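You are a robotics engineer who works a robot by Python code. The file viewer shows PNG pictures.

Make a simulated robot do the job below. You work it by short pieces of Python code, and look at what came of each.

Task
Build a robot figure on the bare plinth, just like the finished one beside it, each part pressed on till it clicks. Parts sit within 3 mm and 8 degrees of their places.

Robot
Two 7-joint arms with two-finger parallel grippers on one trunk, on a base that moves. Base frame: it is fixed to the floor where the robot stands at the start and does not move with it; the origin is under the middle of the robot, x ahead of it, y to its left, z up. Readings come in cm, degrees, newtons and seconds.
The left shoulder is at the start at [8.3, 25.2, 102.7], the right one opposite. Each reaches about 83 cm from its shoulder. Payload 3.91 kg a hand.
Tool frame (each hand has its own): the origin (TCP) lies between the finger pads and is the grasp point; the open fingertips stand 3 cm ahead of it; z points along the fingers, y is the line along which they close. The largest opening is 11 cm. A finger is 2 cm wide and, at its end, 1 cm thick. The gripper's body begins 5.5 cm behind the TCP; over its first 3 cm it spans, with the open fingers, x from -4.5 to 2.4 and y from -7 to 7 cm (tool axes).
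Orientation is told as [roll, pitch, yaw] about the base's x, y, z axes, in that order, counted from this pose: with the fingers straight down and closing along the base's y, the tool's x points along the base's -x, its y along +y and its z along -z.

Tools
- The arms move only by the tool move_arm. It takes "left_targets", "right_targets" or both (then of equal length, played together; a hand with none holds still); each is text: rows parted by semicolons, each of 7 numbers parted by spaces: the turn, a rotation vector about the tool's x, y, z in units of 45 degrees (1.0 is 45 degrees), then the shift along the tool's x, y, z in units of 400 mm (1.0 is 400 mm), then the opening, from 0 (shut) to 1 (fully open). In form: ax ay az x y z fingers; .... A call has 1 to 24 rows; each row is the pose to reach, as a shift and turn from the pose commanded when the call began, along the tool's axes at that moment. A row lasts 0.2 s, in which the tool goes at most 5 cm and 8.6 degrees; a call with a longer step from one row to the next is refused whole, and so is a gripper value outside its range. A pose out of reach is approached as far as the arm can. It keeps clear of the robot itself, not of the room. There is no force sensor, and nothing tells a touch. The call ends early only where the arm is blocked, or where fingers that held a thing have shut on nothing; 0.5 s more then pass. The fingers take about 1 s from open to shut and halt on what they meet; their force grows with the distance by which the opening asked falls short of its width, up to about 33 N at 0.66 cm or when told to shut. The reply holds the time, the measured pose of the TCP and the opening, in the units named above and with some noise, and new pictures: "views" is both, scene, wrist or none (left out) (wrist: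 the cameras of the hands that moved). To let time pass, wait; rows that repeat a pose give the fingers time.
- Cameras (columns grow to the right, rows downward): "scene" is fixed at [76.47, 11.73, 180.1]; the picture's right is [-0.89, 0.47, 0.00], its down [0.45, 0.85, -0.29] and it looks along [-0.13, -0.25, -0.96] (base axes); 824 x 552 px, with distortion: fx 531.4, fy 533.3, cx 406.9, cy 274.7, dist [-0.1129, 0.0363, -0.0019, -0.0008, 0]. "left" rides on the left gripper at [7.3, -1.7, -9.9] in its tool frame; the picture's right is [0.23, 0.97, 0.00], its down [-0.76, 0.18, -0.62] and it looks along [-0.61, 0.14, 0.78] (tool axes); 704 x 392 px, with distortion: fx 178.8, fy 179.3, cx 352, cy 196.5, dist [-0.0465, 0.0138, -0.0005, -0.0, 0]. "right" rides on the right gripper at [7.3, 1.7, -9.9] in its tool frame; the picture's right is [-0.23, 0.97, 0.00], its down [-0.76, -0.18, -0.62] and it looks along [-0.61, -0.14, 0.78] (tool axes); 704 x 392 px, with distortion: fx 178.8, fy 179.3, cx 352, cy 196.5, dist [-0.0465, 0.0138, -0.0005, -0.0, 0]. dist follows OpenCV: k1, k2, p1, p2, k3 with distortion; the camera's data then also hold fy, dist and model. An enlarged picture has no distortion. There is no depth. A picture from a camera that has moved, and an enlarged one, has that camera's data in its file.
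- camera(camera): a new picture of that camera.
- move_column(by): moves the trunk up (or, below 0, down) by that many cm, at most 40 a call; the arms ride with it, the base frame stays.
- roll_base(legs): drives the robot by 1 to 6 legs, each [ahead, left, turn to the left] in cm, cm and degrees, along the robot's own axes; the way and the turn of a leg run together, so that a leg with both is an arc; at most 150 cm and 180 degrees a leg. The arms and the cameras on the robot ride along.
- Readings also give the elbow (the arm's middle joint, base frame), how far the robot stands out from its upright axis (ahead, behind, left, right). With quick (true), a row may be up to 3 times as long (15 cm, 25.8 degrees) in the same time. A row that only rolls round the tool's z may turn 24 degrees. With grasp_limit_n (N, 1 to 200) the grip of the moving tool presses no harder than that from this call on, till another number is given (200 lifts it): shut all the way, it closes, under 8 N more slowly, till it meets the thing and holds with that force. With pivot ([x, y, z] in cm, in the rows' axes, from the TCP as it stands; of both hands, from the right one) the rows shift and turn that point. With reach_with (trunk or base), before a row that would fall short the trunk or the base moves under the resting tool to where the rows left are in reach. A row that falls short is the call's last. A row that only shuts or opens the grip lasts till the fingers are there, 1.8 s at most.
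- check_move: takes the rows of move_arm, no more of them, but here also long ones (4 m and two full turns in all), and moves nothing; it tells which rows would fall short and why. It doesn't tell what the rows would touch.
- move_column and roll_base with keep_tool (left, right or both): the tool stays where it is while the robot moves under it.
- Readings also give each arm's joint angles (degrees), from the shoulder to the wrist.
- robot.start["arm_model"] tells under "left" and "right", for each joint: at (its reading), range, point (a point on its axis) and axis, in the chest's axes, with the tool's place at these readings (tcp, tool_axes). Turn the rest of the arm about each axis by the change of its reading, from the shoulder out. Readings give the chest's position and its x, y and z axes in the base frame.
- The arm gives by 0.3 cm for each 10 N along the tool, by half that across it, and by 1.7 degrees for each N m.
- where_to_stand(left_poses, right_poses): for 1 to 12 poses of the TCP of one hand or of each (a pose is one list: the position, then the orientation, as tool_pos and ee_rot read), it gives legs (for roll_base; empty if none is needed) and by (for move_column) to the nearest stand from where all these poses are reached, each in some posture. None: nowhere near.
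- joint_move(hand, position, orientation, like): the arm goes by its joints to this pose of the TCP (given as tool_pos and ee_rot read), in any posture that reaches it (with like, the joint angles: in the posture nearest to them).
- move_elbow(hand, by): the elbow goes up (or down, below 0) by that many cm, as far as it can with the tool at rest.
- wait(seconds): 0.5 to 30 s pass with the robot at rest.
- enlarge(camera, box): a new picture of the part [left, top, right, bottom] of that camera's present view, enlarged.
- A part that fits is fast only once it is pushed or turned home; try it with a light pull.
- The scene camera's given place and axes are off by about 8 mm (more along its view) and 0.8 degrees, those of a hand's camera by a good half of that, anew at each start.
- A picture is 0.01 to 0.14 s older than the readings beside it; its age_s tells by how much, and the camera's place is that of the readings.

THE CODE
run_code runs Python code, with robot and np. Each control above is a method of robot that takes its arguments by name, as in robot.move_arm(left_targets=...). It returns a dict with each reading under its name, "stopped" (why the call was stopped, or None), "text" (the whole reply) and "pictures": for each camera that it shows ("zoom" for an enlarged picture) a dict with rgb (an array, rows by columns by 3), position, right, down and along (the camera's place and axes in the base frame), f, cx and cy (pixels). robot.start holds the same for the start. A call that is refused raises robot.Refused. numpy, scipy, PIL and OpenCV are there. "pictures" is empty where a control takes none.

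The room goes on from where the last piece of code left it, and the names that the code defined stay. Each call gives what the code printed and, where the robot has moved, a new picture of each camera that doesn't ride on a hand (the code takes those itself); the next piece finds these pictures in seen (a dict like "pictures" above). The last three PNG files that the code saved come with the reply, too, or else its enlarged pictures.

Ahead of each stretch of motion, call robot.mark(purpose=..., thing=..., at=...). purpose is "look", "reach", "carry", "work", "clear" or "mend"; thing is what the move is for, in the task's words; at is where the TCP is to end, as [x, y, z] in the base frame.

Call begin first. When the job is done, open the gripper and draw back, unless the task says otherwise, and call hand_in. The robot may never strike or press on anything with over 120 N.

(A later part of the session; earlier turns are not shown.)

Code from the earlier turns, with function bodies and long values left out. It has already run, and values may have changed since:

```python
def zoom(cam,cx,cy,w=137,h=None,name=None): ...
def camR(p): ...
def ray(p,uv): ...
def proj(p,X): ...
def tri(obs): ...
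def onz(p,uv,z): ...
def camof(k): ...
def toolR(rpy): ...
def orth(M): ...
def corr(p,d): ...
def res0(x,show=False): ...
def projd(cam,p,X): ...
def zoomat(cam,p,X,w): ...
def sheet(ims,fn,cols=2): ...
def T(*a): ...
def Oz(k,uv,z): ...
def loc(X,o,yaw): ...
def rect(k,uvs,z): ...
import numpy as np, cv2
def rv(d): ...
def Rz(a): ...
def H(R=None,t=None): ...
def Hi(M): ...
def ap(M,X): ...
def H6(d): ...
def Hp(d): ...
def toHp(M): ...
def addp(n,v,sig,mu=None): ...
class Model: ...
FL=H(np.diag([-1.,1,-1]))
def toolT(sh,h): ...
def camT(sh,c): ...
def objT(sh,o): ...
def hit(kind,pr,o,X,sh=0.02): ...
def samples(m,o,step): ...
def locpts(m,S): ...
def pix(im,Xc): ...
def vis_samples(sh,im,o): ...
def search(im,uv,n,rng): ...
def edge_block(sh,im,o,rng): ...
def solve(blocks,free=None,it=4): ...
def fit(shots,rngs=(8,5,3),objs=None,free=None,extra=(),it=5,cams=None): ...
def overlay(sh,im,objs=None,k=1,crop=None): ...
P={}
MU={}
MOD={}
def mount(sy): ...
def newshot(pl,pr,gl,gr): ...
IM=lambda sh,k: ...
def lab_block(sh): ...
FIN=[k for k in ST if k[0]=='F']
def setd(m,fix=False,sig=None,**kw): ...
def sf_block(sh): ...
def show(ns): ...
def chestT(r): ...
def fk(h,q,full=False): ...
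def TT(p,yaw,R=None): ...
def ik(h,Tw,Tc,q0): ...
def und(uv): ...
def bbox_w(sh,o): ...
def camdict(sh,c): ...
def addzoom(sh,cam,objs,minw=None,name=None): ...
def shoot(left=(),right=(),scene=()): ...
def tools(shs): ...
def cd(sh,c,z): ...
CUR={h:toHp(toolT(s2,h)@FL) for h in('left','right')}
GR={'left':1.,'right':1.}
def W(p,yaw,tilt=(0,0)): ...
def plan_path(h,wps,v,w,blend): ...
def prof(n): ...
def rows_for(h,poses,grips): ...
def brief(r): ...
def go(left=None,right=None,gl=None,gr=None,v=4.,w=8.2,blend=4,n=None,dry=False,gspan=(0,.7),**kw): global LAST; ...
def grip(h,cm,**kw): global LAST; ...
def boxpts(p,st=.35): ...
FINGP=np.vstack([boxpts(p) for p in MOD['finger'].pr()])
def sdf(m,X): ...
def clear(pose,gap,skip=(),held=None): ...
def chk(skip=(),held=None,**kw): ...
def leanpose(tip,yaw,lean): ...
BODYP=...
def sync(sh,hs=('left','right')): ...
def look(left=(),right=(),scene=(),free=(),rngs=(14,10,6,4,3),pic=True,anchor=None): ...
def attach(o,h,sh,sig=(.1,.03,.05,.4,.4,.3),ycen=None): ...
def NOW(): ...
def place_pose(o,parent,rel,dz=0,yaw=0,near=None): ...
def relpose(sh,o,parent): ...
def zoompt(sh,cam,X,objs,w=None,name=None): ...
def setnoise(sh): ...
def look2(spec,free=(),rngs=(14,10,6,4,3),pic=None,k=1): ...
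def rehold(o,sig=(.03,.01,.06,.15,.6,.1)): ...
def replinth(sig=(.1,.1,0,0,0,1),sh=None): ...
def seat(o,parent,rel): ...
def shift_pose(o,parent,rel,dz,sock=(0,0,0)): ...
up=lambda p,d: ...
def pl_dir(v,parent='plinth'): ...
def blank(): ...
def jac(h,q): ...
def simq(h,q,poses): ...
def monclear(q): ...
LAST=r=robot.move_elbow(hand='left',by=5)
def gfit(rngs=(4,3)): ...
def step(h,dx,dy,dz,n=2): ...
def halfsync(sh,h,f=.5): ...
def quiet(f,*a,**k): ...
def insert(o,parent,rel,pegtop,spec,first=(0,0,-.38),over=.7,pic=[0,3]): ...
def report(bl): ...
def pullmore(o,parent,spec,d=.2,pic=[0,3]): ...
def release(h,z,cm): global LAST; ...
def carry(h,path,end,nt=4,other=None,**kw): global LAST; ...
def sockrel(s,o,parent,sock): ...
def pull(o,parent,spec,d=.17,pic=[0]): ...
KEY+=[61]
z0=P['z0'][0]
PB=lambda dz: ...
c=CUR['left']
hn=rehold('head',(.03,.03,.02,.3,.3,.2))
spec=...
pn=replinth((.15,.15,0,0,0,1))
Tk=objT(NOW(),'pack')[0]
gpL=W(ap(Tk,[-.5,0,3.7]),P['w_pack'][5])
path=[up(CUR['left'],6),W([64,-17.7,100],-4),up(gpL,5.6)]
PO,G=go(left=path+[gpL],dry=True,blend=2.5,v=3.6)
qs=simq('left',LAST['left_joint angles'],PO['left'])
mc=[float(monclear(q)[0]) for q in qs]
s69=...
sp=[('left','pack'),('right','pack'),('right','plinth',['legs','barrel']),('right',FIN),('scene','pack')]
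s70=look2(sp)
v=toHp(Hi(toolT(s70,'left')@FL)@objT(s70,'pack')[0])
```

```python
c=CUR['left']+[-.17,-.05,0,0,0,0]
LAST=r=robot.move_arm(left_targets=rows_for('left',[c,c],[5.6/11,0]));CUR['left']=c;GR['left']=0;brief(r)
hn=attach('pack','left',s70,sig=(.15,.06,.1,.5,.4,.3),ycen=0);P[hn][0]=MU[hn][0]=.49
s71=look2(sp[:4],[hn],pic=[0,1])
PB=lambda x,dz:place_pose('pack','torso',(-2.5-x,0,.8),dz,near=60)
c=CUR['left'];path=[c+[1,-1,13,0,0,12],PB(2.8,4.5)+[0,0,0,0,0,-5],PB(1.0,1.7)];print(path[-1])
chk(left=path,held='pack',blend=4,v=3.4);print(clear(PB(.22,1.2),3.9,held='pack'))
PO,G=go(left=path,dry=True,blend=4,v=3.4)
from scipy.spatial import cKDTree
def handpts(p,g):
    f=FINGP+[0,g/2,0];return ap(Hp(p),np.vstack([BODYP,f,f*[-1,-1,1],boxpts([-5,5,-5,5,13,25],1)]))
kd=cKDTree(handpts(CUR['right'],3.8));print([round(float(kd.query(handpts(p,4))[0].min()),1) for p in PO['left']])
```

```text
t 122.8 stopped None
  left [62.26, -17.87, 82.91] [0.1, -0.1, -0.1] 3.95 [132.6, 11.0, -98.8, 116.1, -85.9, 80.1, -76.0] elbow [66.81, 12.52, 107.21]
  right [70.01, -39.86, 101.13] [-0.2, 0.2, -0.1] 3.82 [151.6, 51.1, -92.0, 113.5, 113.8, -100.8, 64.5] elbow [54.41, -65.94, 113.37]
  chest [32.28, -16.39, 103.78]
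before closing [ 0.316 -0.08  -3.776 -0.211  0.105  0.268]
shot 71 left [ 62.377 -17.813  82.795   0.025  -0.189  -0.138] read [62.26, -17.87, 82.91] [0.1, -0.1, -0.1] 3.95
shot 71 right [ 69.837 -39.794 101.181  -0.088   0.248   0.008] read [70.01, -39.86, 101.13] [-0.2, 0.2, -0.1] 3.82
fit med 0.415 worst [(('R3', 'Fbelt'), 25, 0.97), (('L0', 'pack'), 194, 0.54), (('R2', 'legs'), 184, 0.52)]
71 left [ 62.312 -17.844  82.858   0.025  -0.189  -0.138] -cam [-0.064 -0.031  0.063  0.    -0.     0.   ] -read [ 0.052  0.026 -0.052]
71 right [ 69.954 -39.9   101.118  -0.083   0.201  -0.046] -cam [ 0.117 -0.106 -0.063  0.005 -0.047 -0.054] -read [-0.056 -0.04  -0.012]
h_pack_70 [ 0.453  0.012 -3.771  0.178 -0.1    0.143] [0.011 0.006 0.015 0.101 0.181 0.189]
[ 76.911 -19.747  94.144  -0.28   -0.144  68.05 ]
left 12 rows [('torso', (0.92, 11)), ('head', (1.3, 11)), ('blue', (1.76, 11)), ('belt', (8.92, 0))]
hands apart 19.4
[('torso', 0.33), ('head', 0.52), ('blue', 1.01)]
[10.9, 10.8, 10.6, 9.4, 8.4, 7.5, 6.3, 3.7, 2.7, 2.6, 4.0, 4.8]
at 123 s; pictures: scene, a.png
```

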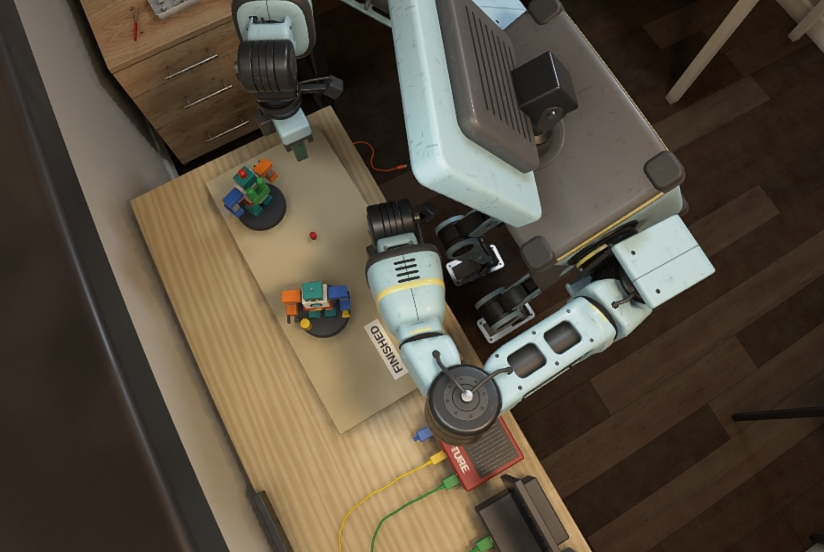

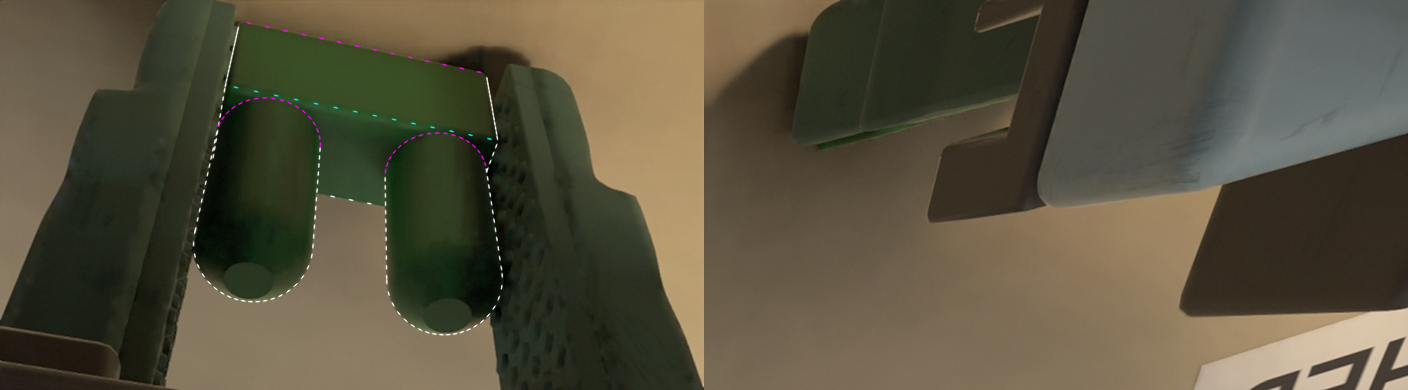

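```python
path=[c+[1,-1.5,13,0,0,14],PB(2.0,4.5)+[0,0,0,0,0,-3],PB(1.0,1.7)]
chk(left=path,held='pack',blend=4,v=3.2)
robot.mark(purpose='carry',thing='green backpack',at=PB(0,0)[:3].round(1).tolist())
carry('left',path,PB(.22,1.2),nt=4,blend=4,v=3.2)
hn=rehold('pack',(.03,.03,.02,.3,.3,.2))
spec=[('left','pack',['torso','head','belt','legs']),('left','blue',['torso','belt','legs','head']),('left','plinth',['barrel','legs','belt']),('left','orange',['torso','belt','head']),('right',['torso','pack'],['orange','belt','blue','head']),('right','plinth',['barrel','legs']),('right',FIN),('left','lamp')]
s72=look2(spec,[hn],pic=[0,1,4,2]);print(relpose(s72,'pack','torso'),CUR['left'])
```

```text
left 13 rows [('torso', (0.92, 12)), ('head', (1.3, 12)), ('blue', (1.76, 12)), ('belt', (8.88, 0))]
hands apart 19.8
t 126.5 stopped None
  left [77.28, -19.02, 93.79] [-0.4, 0.2, 68.1] 3.95 [142.8, 6.8, -97.1, 81.9, -71.3, 87.6, -38.3] elbow [65.55, 9.95, 112.71]
  right [70.01, -39.86, 101.13] [-0.2, 0.2, -0.1] 3.82 [151.7, 51.1, -92.0, 113.4, 113.9, -100.9, 64.5] elbow [54.49, -65.23, 113.02]
  chest [32.29, -16.39, 103.71]
shot 72 left [ 77.262 -18.898  93.71   -0.269  -0.253  68.153] read [77.28, -19.02, 93.79] [-0.4, 0.2, 68.1] 3.95
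shot 72 right [ 69.837 -39.795 101.181  -0.086   0.252   0.002] read [70.01, -39.86, 101.13] [-0.2, 0.2, -0.1] 3.82
fit med 0.47 worst [(('R4', 'belt'), 53, 0.88), (('R6', 'Fbelt'), 25, 0.88), (('L0', 'legs'), 16, 0.84)]
72 left [ 77.152 -18.995  93.717  -0.326  -0.229  68.166] -cam [-0.11  -0.097  0.007 -0.057  0.024  0.013] -read [-0.128  0.025 -0.073]
72 right [ 69.945 -39.894 101.114  -0.091   0.178  -0.054] -cam [ 0.108 -0.1   -0.067 -0.005 -0.074 -0.056] -read [-0.065 -0.034 -0.016]
h_pack_72 [ 0.444 -0.001 -3.755  0.031  0.127  0.078] [0.009 0.005 0.01  0.092 0.149 0.139]
[-2.722  0.038  2.091 -0.243  0.238  0.051] [ 77.201 -19.024  93.643  -0.28   -0.144  68.05 ]
at 127 s; pictures: scene, a.png
```

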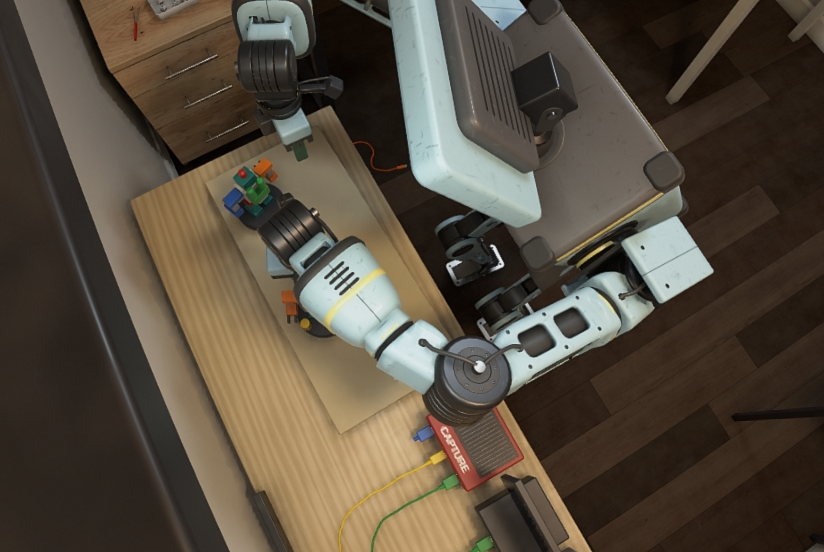

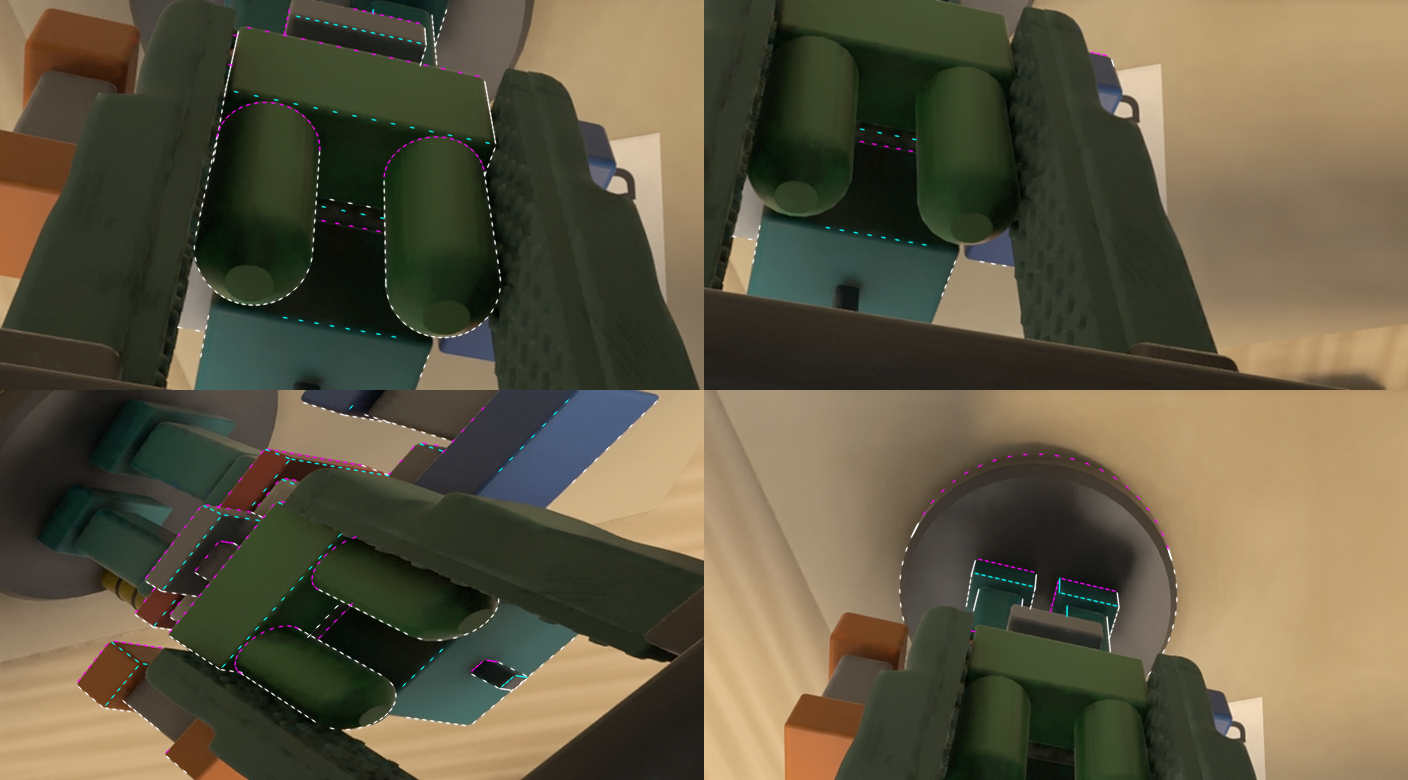

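```python
step('left',.19,-.025,-.38,n=3)
s73=look2(spec,[],pic=[4]);print(relpose(s73,'pack','torso'),CUR['left'])
```

```text
t 127.4 stopped None
  left [77.48, -18.66, 93.34] [-0.4, 0.2, 68.1] 3.95 [142.4, 7.1, -97.4, 82.1, -71.7, 87.3, -38.4] elbow [65.98, 9.88, 112.61]
  right [70.01, -39.85, 101.13] [-0.2, 0.2, -0.1] 3.82 [151.7, 51.1, -92.0, 113.4, 113.9, -100.9, 64.5] elbow [54.49, -65.23, 113.02]
  chest [32.3, -16.39, 103.71]
shot 73 left [ 77.336 -18.828  93.16   -0.209  -0.333  68.153] read [77.48, -18.66, 93.34] [-0.4, 0.2, 68.1] 3.95
shot 73 right [ 69.847 -39.795 101.181  -0.09    0.25    0.006] read [70.01, -39.85, 101.13] [-0.2, 0.2, -0.1] 3.82
fit med 0.45 worst [(('R6', 'Fbelt'), 25, 0.98), (('R4', 'belt'), 50, 0.85), (('L0', 'torso'), 40, 0.79)]
73 left [ 77.284 -18.804  93.283  -0.257  -0.248  68.189] -cam [-0.053  0.024  0.123 -0.048  0.085  0.036] -read [-0.196 -0.144 -0.057]
73 right [ 69.947 -39.903 101.113  -0.092   0.178  -0.054] -cam [ 0.1   -0.108 -0.068 -0.002 -0.072 -0.059] -read [-0.063 -0.053 -0.017]
[-2.49  -0.011  1.657 -0.235  0.167  0.074] [ 77.296 -18.857  93.263  -0.28   -0.144  68.05 ]
at 127 s; pictures: scene, a.png
```

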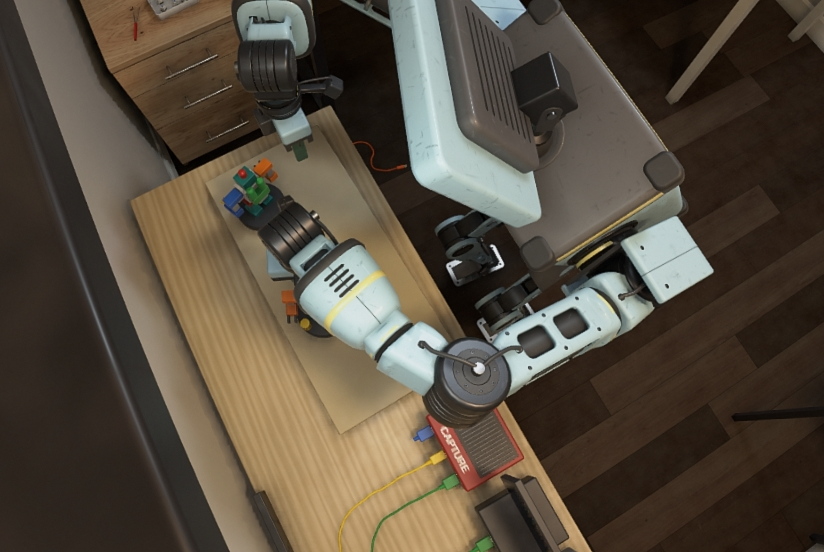

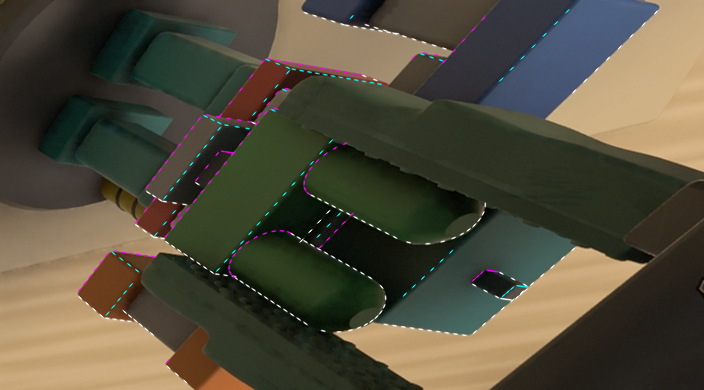

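```python
insert('pack','torso',(-2.5,0,.8),1.6,spec,first=(-.01,.01,-.36),over=.65,pic=[0,4])
```

```text
entry 74 [-2.49   0.005  1.316 -0.221  0.246  0.104] [ 77.283 -18.863  92.903  -0.28   -0.144  68.05 ]
t 129.6 stopped None
  left [77.31, -18.85, 92.32] [-0.2, -0.1, 68.4] 3.95 [142.1, 6.7, -98.9, 82.1, -71.6, 86.0, -38.5] elbow [65.77, 9.89, 112.53]
  right [70.05, -39.75, 101.1] [-0.2, 0.1, -0.1] 3.82 [151.5, 51.2, -92.1, 113.5, 113.7, -100.7, 64.5] elbow [54.44, -65.5, 113.19]
  chest [32.16, -16.47, 103.79]
shot 75 left [ 77.324 -18.834  92.578   0.095  -0.296  68.198] read [77.31, -18.85, 92.32] [-0.2, -0.1, 68.4] 3.95
shot 75 right [ 69.716 -39.878 101.207  -0.162   0.139   0.   ] read [70.05, -39.75, 101.1] [-0.2, 0.1, -0.1] 3.82
fit med 0.42 worst [(('L1', 'blue'), 17, 1.49), (('R6', 'Fbelt'), 25, 1.03), (('L0', 'legs'), 29, 0.91)]
75 left [ 77.245 -18.835  92.416   0.066  -0.247  68.21 ] -cam [-0.079 -0.001 -0.162 -0.029  0.05   0.012] -read [-0.065  0.015  0.096]
75 right [ 69.873 -39.875 101.167  -0.114   0.093  -0.034] -cam [ 0.157  0.003 -0.04   0.047 -0.046 -0.034] -read [-0.177 -0.125  0.067]
h_pack_75 [ 0.446 -0.003 -3.74  -0.03  -0.073  0.   ] [0.009 0.005 0.012 0.087 0.158 0.14 ]
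w_plinth_75 [ 78.384 -16.101   0.      0.108  -0.153  67.841] [0.026 0.021 0.    0.061 0.052 0.095]
pressed 75 [-2.481  0.007  0.815 -0.073 -0.175 -0.031] [ 77.284 -18.87   91.737  -0.28   -0.144  68.05 ]
at 130 s; pictures: scene, a.png
```

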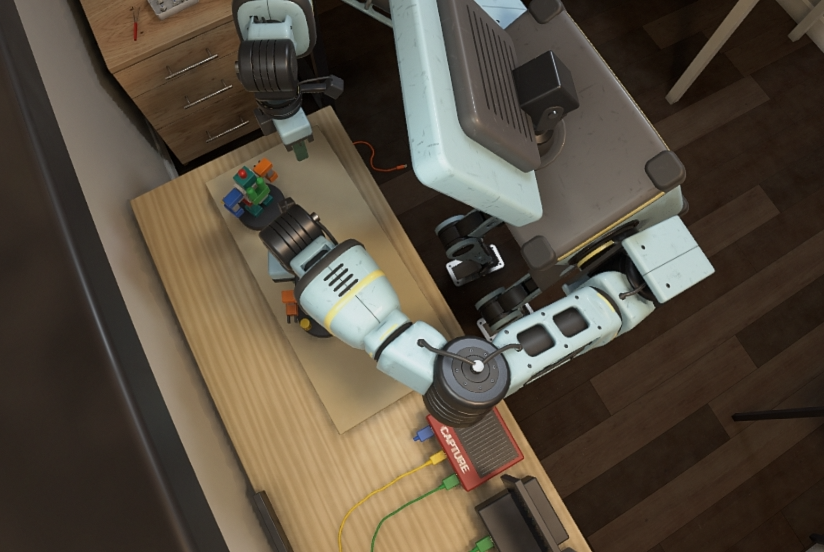

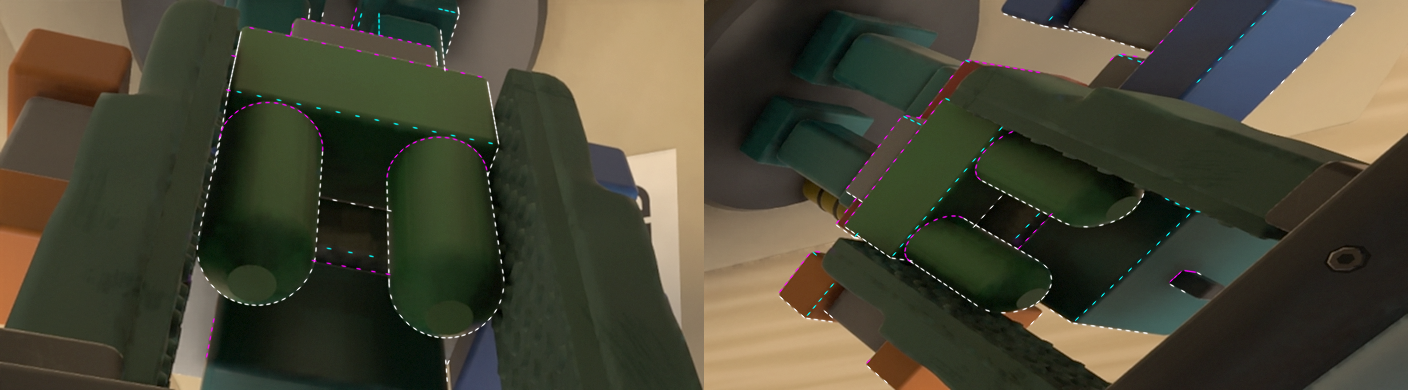

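```python
zs=pull('pack','torso',spec,d=.3,pic=[0,4])
```

```text
t 130.6 stopped None
  left [77.31, -18.76, 92.77] [-0.5, 0.4, 68.1] 3.95 [142.3, 7.2, -98.5, 82.5, -71.4, 85.9, -38.4] elbow [65.46, 10.16, 112.66]
  right [70.11, -39.87, 101.1] [-0.2, 0.2, -0.1] 3.82 [151.6, 51.2, -92.1, 113.5, 113.8, -100.8, 64.5] elbow [54.44, -65.5, 113.19]
  chest [32.28, -16.4, 103.9]
shot 76 left [ 77.343 -18.69   92.732  -0.398  -0.179  68.203] read [77.31, -18.76, 92.77] [-0.5, 0.4, 68.1] 3.95
shot 76 right [ 69.818 -39.781 101.189  -0.086   0.105  -0.129] read [70.11, -39.87, 101.1] [-0.2, 0.2, -0.1] 3.82
fit med 0.43 worst [(('L1', 'blue'), 17, 1.35), (('R6', 'Fbelt'), 24, 0.94), (('L0', 'legs'), 27, 0.8)]
76 left [ 77.32  -18.777  92.711  -0.432  -0.183  68.193] -cam [-0.023 -0.087 -0.021 -0.034 -0.005 -0.01 ] -read [ 0.01  -0.017 -0.059]
76 right [ 69.934 -39.906 101.136  -0.048   0.115  -0.117] -cam [ 0.115 -0.124 -0.053  0.038  0.01   0.012] -read [-0.176 -0.036  0.036]
h_pack_76 [ 0.45  -0.004 -3.745 -0.023 -0.078 -0.038] [0.009 0.005 0.011 0.086 0.147 0.14 ]
w_plinth_76 [ 78.473 -16.206   0.26   -0.673  -0.208  67.768] [0.031 0.021 0.035 0.065 0.052 0.095]
rel [-2.48   0.011  0.811  0.149 -0.398 -0.015] hand rose 0.29503121599712756
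at 131 s; pictures: scene, a.png
```

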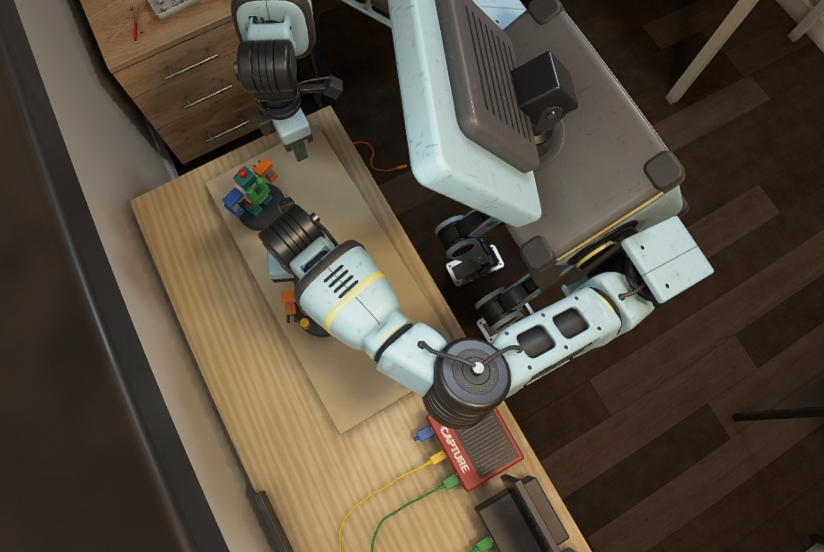

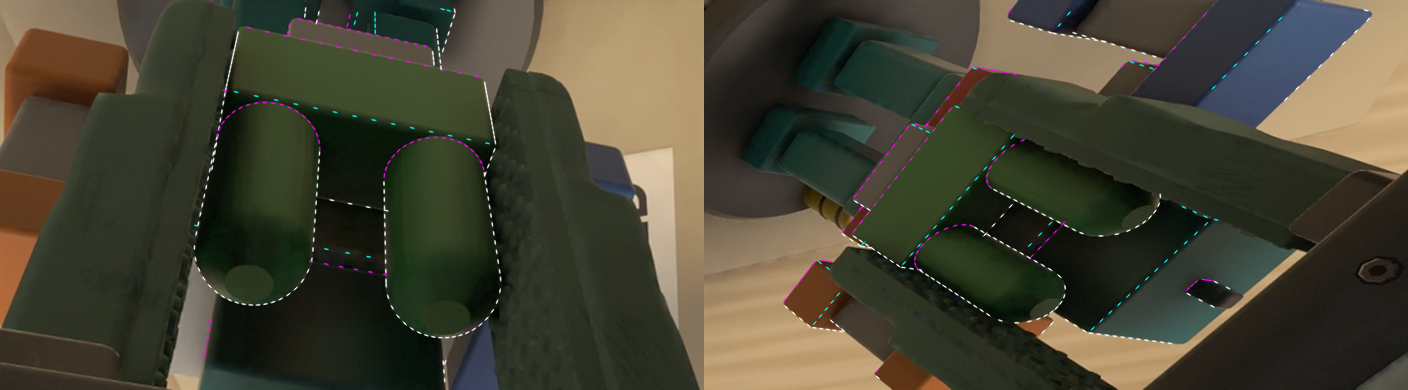

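```python
robot.mark(purpose='clear',thing='green backpack',at=[71,5,104])
release('left',92.22,6.2)
seat('pack','torso',(-2.5,0,.82));pn=replinth((.15,.15,0,0,0,1))
b=P['w_lamp'];gpR=W([b[0],b[1],z0+3.35],0);halfsync(s73,'right')
pl_=[up(CUR['left'],10.5)+np.r_[pl_dir([-.5,0,0]),0,0,0],W([71,5,104],8)];pr_=[W([71,-36,97],0),up(gpR,8),up(gpR,3)]
chk(left=pl_,right=pr_,blend=2.5,v=3.6);print(clear(gpR,3.8))
PO,G=go(left=pl_,right=pr_,dry=True,blend=2.5,v=3.6);qs=simq('left',LAST['left_joint angles'],PO['left']);mc=[float(monclear(q)[0]) for q in qs];print(mc,qs[-1])
print([round(float(cKDTree(handpts(q,3.8)).query(handpts(p,6.2))[0].min()),1) for p,q in zip(PO['left'],PO['right'])])
```

```text
t 131.4 stopped None
  left [77.27, -18.87, 92.37] [-0.4, -0.1, 68.1] 6.23 [142.1, 6.8, -98.8, 82.5, -71.9, 85.8, -38.1] elbow [65.83, 9.89, 112.55]
  right [70.1, -39.86, 101.09] [-0.2, 0.2, -0.1] 3.82 [151.6, 51.2, -92.1, 113.5, 113.7, -100.7, 64.5] elbow [54.44, -65.5, 113.19]
  chest [32.27, -16.4, 103.9]
left 12 rows [('blue', (0.93, 0)), ('torso', (0.95, 0)), ('orange', (0.95, 0)), ('pack', (1.06, 1)), ('head', (1.64, 1))]
right 12 rows [('lamp', (2.2, 11)), ('Fpack', (2.52, 11)), ('Ftorso', (3.6, 11)), ('Fhead', (4.41, 9)), ('Forange', (5.31, 3))]
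hands apart 18.9
[('lamp', 1.27), ('Fpack', 2.51), ('Ftorso', 2.83)]
[20.8, 21.7, 22.8, 22.9, 21.3, 19.7, 18.2, 17.1, 16.3, 15.9, 15.8, 15.8] [ 147.833   45.884  -83.612  108.191  -66.308  106.332 -105.388]
[5.1, 3.9, 2.5, 2.4, 4.6, 7.1, 9.8, 12.8, 16.6, 20.5, 23.1, 24.5]
at 131 s; pictures: scene
```

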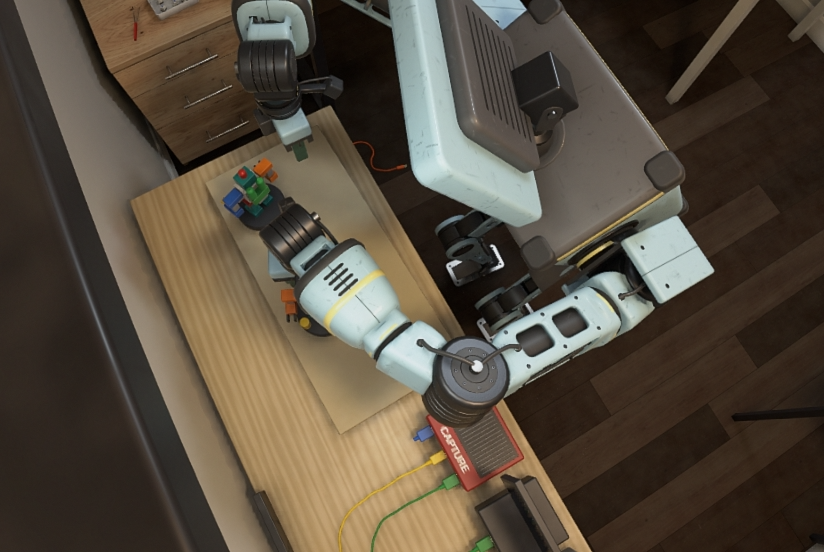

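```python
A=go(left=pl_,dry=True,blend=2.5,v=3.6)[0]['left'];B=go(right=[up(gpR,12),up(gpR,3)],dry=True,blend=4,v=3.6)[0]['right']
B=np.vstack([[CUR['right']]*5,B]);N=max(len(A),len(B));A=np.vstack([A]+[A[-1]]*(N-len(A)));B=np.vstack([B]+[B[-1]]*(N-len(B)))
d=[round(float(cKDTree(handpts(q,3.8)).query(handpts(p,6.2))[0].min()),1) for p,q in zip(A,B)];print(d,[clear(p,3.8)[0] for p in B[5:]]);assert min(d)>3 and min(clear(p,3.8)[0][1] for p in B)>1.5
robot.mark(purpose='reach',thing='red lamp',at=gpR[:3].round(1).tolist())
LAST=r=robot.move_arm(left_targets=rows_for('left',A,[GR['left']]*N),right_targets=rows_for('right',B,[GR['right']]*N));CUR['left']=A[-1].copy();CUR['right']=B[-1].copy();brief(r)
print(monclear(np.array(LAST['left_joint angles'])))
s77=look2([('right','lamp'),('right',['Fplinth','Flegs']),('right','plinth',['legs','barrel']),('left',['torso','orange','blue','head','pack'],['legs','belt']),('left','plinth',['legs','barrel']),('scene',['plinth','orange','blue','head','pack'],['legs','belt','barrel','torso'])],[pn,'r_pack'],pic=[0,2,3,5]);print(CUR['right'])
```

```text
[5.6, 5.5, 5.3, 6.2, 8.6, 11.1, 13.0, 15.1, 17.8, 20.2, 23.1, 24.5, 24.5] [('Forange', 6.75), ('Forange', 5.78), ('Fpack', 4.94), ('Fpack', 4.66), ('Fpack', 4.9), ('Fpack', 2.89), ('Fpack', 2.71), ('lamp', 2.2)]
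t 134.5 stopped None
  left [71.04, 4.94, 104.11] [-0.1, -0.2, 8.2] 6.23 [148.0, 45.7, -83.5, 107.8, -66.4, 106.4, -105.3] elbow [56.7, 30.78, 113.16]
  right [73.96, -30.92, 85.64] [-0.2, 0.2, -0.1] 3.82 [135.9, 36.5, -100.9, 110.3, 97.6, -83.3, 72.6] elbow [61.92, -59.2, 107.9]
  chest [32.26, -16.46, 103.9]
(np.float64(15.9), array([ 56.9,  30.5, 113.3]))
shot 77 left [ 71.048   4.915 103.989  -0.09   -0.193   8.169] read [71.04, 4.94, 104.11] [-0.1, -0.2, 8.2] 6.23
shot 77 right [ 73.733 -30.819  85.548  -0.152   0.208  -0.019] read [73.96, -30.92, 85.64] [-0.2, 0.2, -0.1] 3.82
fit med 0.4 worst [(('R0', 'lamp'), 59, 0.79), (('R1', 'Flegs'), 56, 0.76), (('R2', 'legs'), 195, 0.65)]
77 left [ 71.063   4.879 104.093  -0.085  -0.19    8.179] -cam [ 0.016 -0.036  0.104  0.004  0.002  0.01 ] -read [ 0.023 -0.061 -0.017]
77 right [ 73.869 -30.899  85.515  -0.148   0.186  -0.074] -cam [ 0.135 -0.08  -0.034  0.004 -0.022 -0.055] -read [-0.091  0.021 -0.125]
w_plinth_77 [ 78.387 -16.337   0.      0.      0.     67.755] [0.002 0.004 0.    0.    0.    0.051]
r_pack [-2.502 -0.001  0.819  0.024 -0.058 -0.065] [0.011 0.01  0.014 0.141 0.151 0.241]
[ 73.846 -30.959  85.468   0.      0.      0.   ]
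at 134 s; pictures: scene, a.png
```

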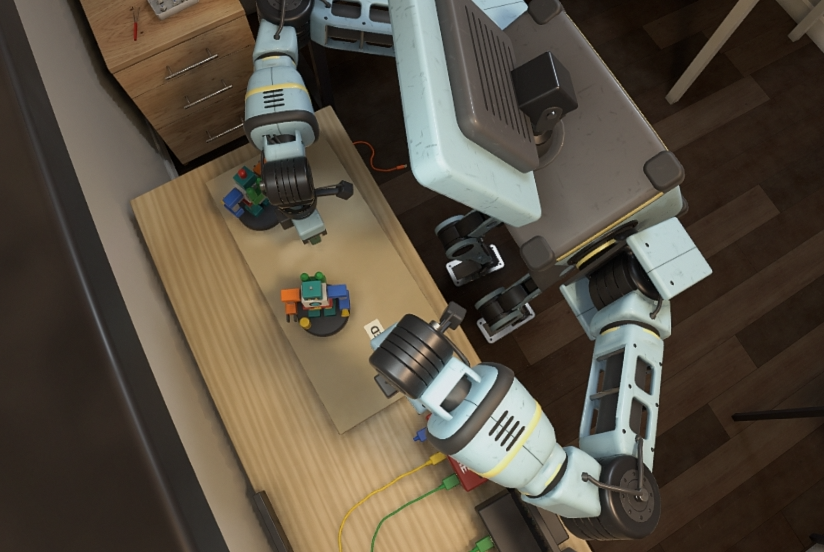

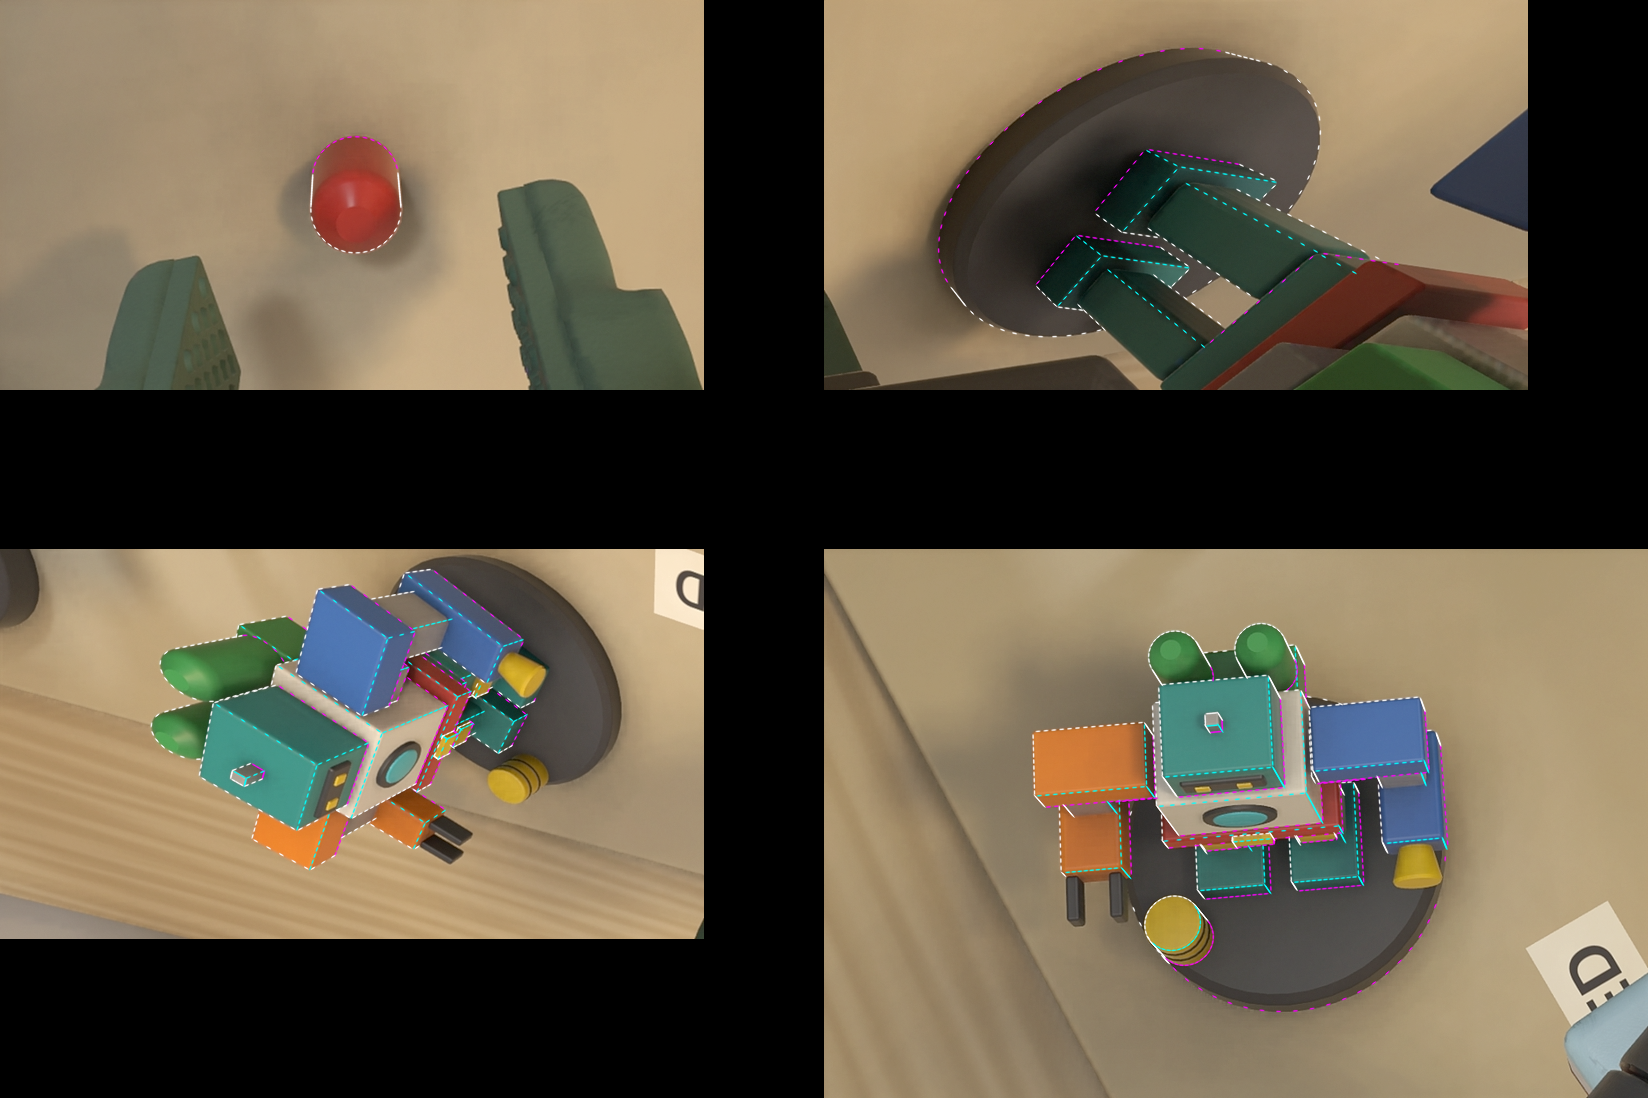

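```python
KEY+=[69,77];gfit();show(['z0','w_lamp','r_head','r_Flamp']);z0=P['z0'][0];print(MOD['lamp'].d(),MOD['head'].d())
b=P['w_lamp'];gpR=W([b[0],b[1],z0+3.33],0);halfsync(s77,'right',.7)
go(right=[gpR],v=1.2)
sp=[('right','lamp'),('right',['Fplinth','Flegs']),('right','plinth',['legs','barrel']),('left','lamp'),('left','plinth',['legs','barrel','blue']),('scene','lamp')]
s78=look2(sp,pic=[0])
v=toHp(Hi(toolT(s78,'right')@FL)@objT(s78,'lamp')[0]);print(v);assert abs(v[1])<.25 and abs(v[0])<.3 and -3.55<v[2]<-3.12
grip('right',0)
hn=attach('lamp','right',s78,sig=(.1,.03,.03,.3,.5,.3),ycen=0)
s79=look2(sp,[hn],pic=[0,3])
PB=lambda dz:place_pose('lamp','head',(0,0,2.39),dz,-90,near=-20)
c=CUR['right'];path=[c+[-.5,1,19,0,0,-5],PB(4.2),PB(1.7)];print(path[-1])
chk(right=path,held='lamp',blend=3.5,v=3.4)
PO,G=go(right=path,dry=True,blend=3.5,v=3.4);kd=cKDTree(handpts(CUR['left'],6.2));print([round(float(kd.query(handpts(p,1.3))[0].min()),1) for p in PO['right']])
```

```text
z0 [79.119] [0.03]
w_lamp [ 73.847 -30.952   0.      0.      0.      0.   ] [0.019 0.017 0.    0.    0.    5.   ]
r_head [-0.013 -0.004  3.823  0.115  0.019  0.055] [0.008 0.006 0.01  0.145 0.157 0.202]
r_Flamp [-0.01   0.004  2.398  0.     0.     0.   ] [0.007 0.005 0.015 0.    0.    0.   ]
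{'R': 0.685, 'h': 1.543, 'r': 0.388} {'x': 1.393, 'y': 1.588, 'h': 2.381, 'p': 0.19, 'p1': 3.082, 'r': 0.1, 'r2': 0.04}
t 135.8 stopped None
  left [71.05, 4.93, 104.1] [-0.1, -0.2, 8.2] 6.23 [148.0, 45.7, -83.5, 107.8, -66.4, 106.4, -105.2] elbow [56.7, 30.78, 113.16]
  right [73.97, -30.97, 82.22] [-0.2, 0.2, -0.1] 3.82 [132.5, 36.4, -102.4, 110.2, 93.8, -80.9, 72.9] elbow [62.39, -58.84, 106.09]
  chest [32.27, -16.46, 103.9]
shot 78 left [ 71.06    4.896 103.977  -0.076  -0.169   8.243] read [71.05, 4.93, 104.1] [-0.1, -0.2, 8.2] 6.23
shot 78 right [ 73.877 -30.985  82.302  -0.152   0.18   -0.066] read [73.97, -30.97, 82.22] [-0.2, 0.2, -0.1] 3.82
fit med 0.45999999999999996 worst [(('R2', 'legs'), 160, 0.72), (('R0', 'lamp'), 59, 0.53), (('L4', 'blue'), 115, 0.51)]
78 left [ 71.084   4.915 104.08   -0.061  -0.167   8.219] -cam [ 0.024  0.019  0.103  0.015  0.002 -0.024] -read [ 0.034 -0.015 -0.02 ]
78 right [ 73.951 -30.945  82.352  -0.166   0.167  -0.066] -cam [ 0.074  0.04   0.051 -0.014 -0.013  0.   ] -read [-0.019  0.025  0.132]
[-0.094  0.002 -3.233  0.166 -0.166  0.066]
t 136.6 stopped None
  left [71.05, 4.94, 104.1] [-0.1, -0.2, 8.2] 6.23 [148.0, 45.7, -83.5, 107.8, -66.4, 106.4, -105.2] elbow [56.7, 30.78, 113.16]
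  right [73.94, -30.98, 82.23] [0.3, 0.0, -0.3] 1.32 [132.4, 36.8, -102.3, 110.5, 93.6, -80.5, 72.9] elbow [62.25, -59.45, 106.28]
  chest [32.26, -16.46, 103.9]
before closing [-0.094  0.002 -3.233  0.166 -0.166  0.066]
shot 79 left [ 71.06    4.905 103.977  -0.081  -0.168   8.245] read [71.05, 4.94, 104.1] [-0.1, -0.2, 8.2] 6.23
shot 79 right [ 73.778 -30.854  82.415   0.423  -0.054  -0.057] read [73.94, -30.98, 82.23] [0.3, 0.0, -0.3] 1.32
fit med 0.33 worst [(('R0', 'lamp'), 43, 0.78), (('R2', 'legs'), 159, 0.71), (('L4', 'blue'), 117, 0.49)]
79 left [ 71.075   4.909 104.065  -0.074  -0.174   8.251] -cam [ 0.015  0.004  0.088  0.007 -0.006  0.007] -read [ 0.025 -0.031 -0.035]
79 right [ 73.916 -30.955  82.305   0.35   -0.064  -0.061] -cam [ 0.138 -0.101 -0.109 -0.073 -0.009 -0.004] -read [-0.024  0.025  0.075]
h_lamp_78 [-0.041 -0.017 -3.209  0.08   0.15  -0.   ] [0.02  0.008 0.028 0.281 0.474 0.3  ]
[ 78.437 -16.31   98.987  -0.24    0.015 -21.783]
right 12 rows [('head', (1.01, 11)), ('pack', (2.33, 11)), ('Fpack', (2.6, 0)), ('Ftorso', (2.97, 0)), ('torso', (3.32, 11))]
hands apart 22.6
[24.4, 24.2, 23.9, 23.2, 22.6, 22.1, 19.9, 16.9, 13.5, 9.7, 7.5, 7.4]
at 137 s; pictures: scene, a.png
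```

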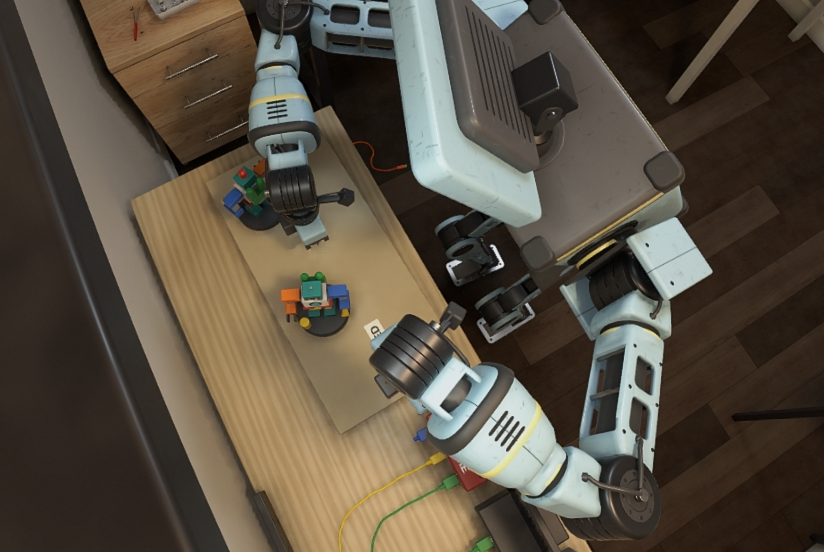

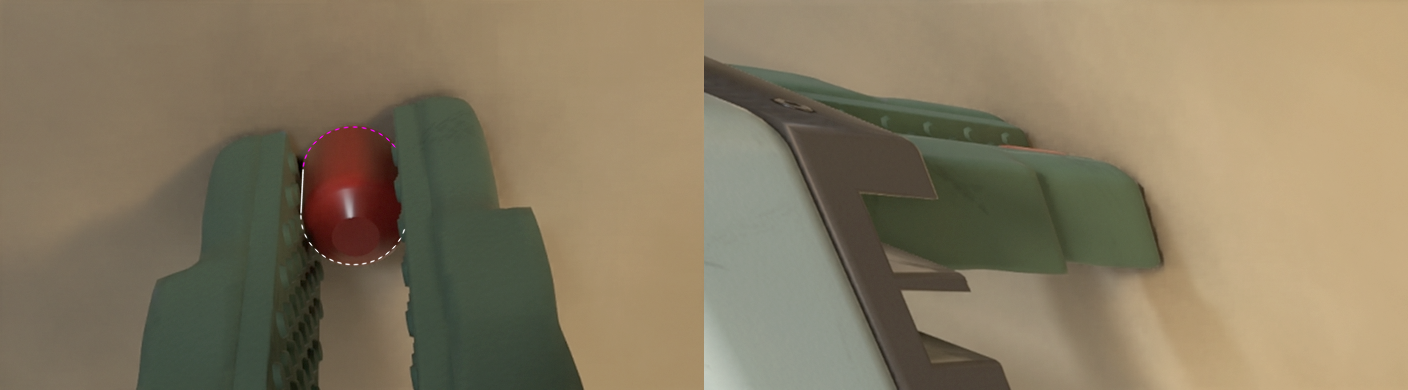

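```python
robot.mark(purpose='carry',thing='red lamp',at=PB(0)[:3].round(1).tolist())
carry('right',path,PB(1.1),nt=3,blend=3.5,v=3.4)
hn=rehold('lamp',(.02,.02,.015,.3,.4,.2))
spec=[('right','lamp',['head','torso','pack']),('right','head',['torso','pack','lamp']),('right','blue',['torso','belt','legs']),('right','plinth',['barrel','legs','belt']),('left',['head','lamp'],['orange','torso','blue','pack']),('left','plinth',['barrel','legs']),('right',FIN),('scene','plinth',['barrel','blue','legs'])]
s80=look2(spec,[hn],pic=[0,2,4,7]);print(relpose(s80,'lamp','head'),CUR['right'])
```

```text
t 139.9 stopped None
  left [71.05, 4.93, 104.1] [-0.1, -0.2, 8.2] 6.23 [148.0, 45.7, -83.5, 107.8, -66.4, 106.4, -105.2] elbow [56.7, 30.78, 113.16]
  right [78.6, -16.38, 98.47] [0.1, -0.1, -21.6] 1.32 [146.3, 9.1, -95.4, 78.4, 111.5, -92.7, 90.6] elbow [64.78, -43.9, 114.74]
  chest [32.26, -16.47, 103.89]
shot 80 left [ 71.06    4.895 103.977  -0.08   -0.17    8.245] read [71.05, 4.93, 104.1] [-0.1, -0.2, 8.2] 6.23
shot 80 right [ 78.555 -16.402  98.575  -0.083  -0.171 -21.687] read [78.6, -16.38, 98.47] [0.1, -0.1, -21.6] 1.32
fit med 0.405 worst [(('R2', 'belt'), 36, 1.0), (('R1', 'lamp'), 43, 0.96), (('R0', 'head'), 38, 0.92)]
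80 left [ 71.059   4.899 104.06   -0.083  -0.177   8.28 ] -cam [-0.001  0.003  0.083 -0.003 -0.007  0.035] -read [ 0.009 -0.031 -0.04 ]
80 right [ 78.547 -16.381  98.494  -0.076  -0.187 -21.639] -cam [-0.008  0.02  -0.081  0.007 -0.015  0.048] -read [-0.053 -0.001  0.024]
h_lamp_80 [-0.054 -0.014 -3.194 -0.032  0.418 -0.   ] [0.009 0.005 0.011 0.26  0.359 0.2  ]
[ -0.008  -0.123   3.611   0.142  -0.115 -89.856] [ 78.436 -16.312  98.387  -0.24    0.015 -21.783]
at 140 s; pictures: scene, a.png
```

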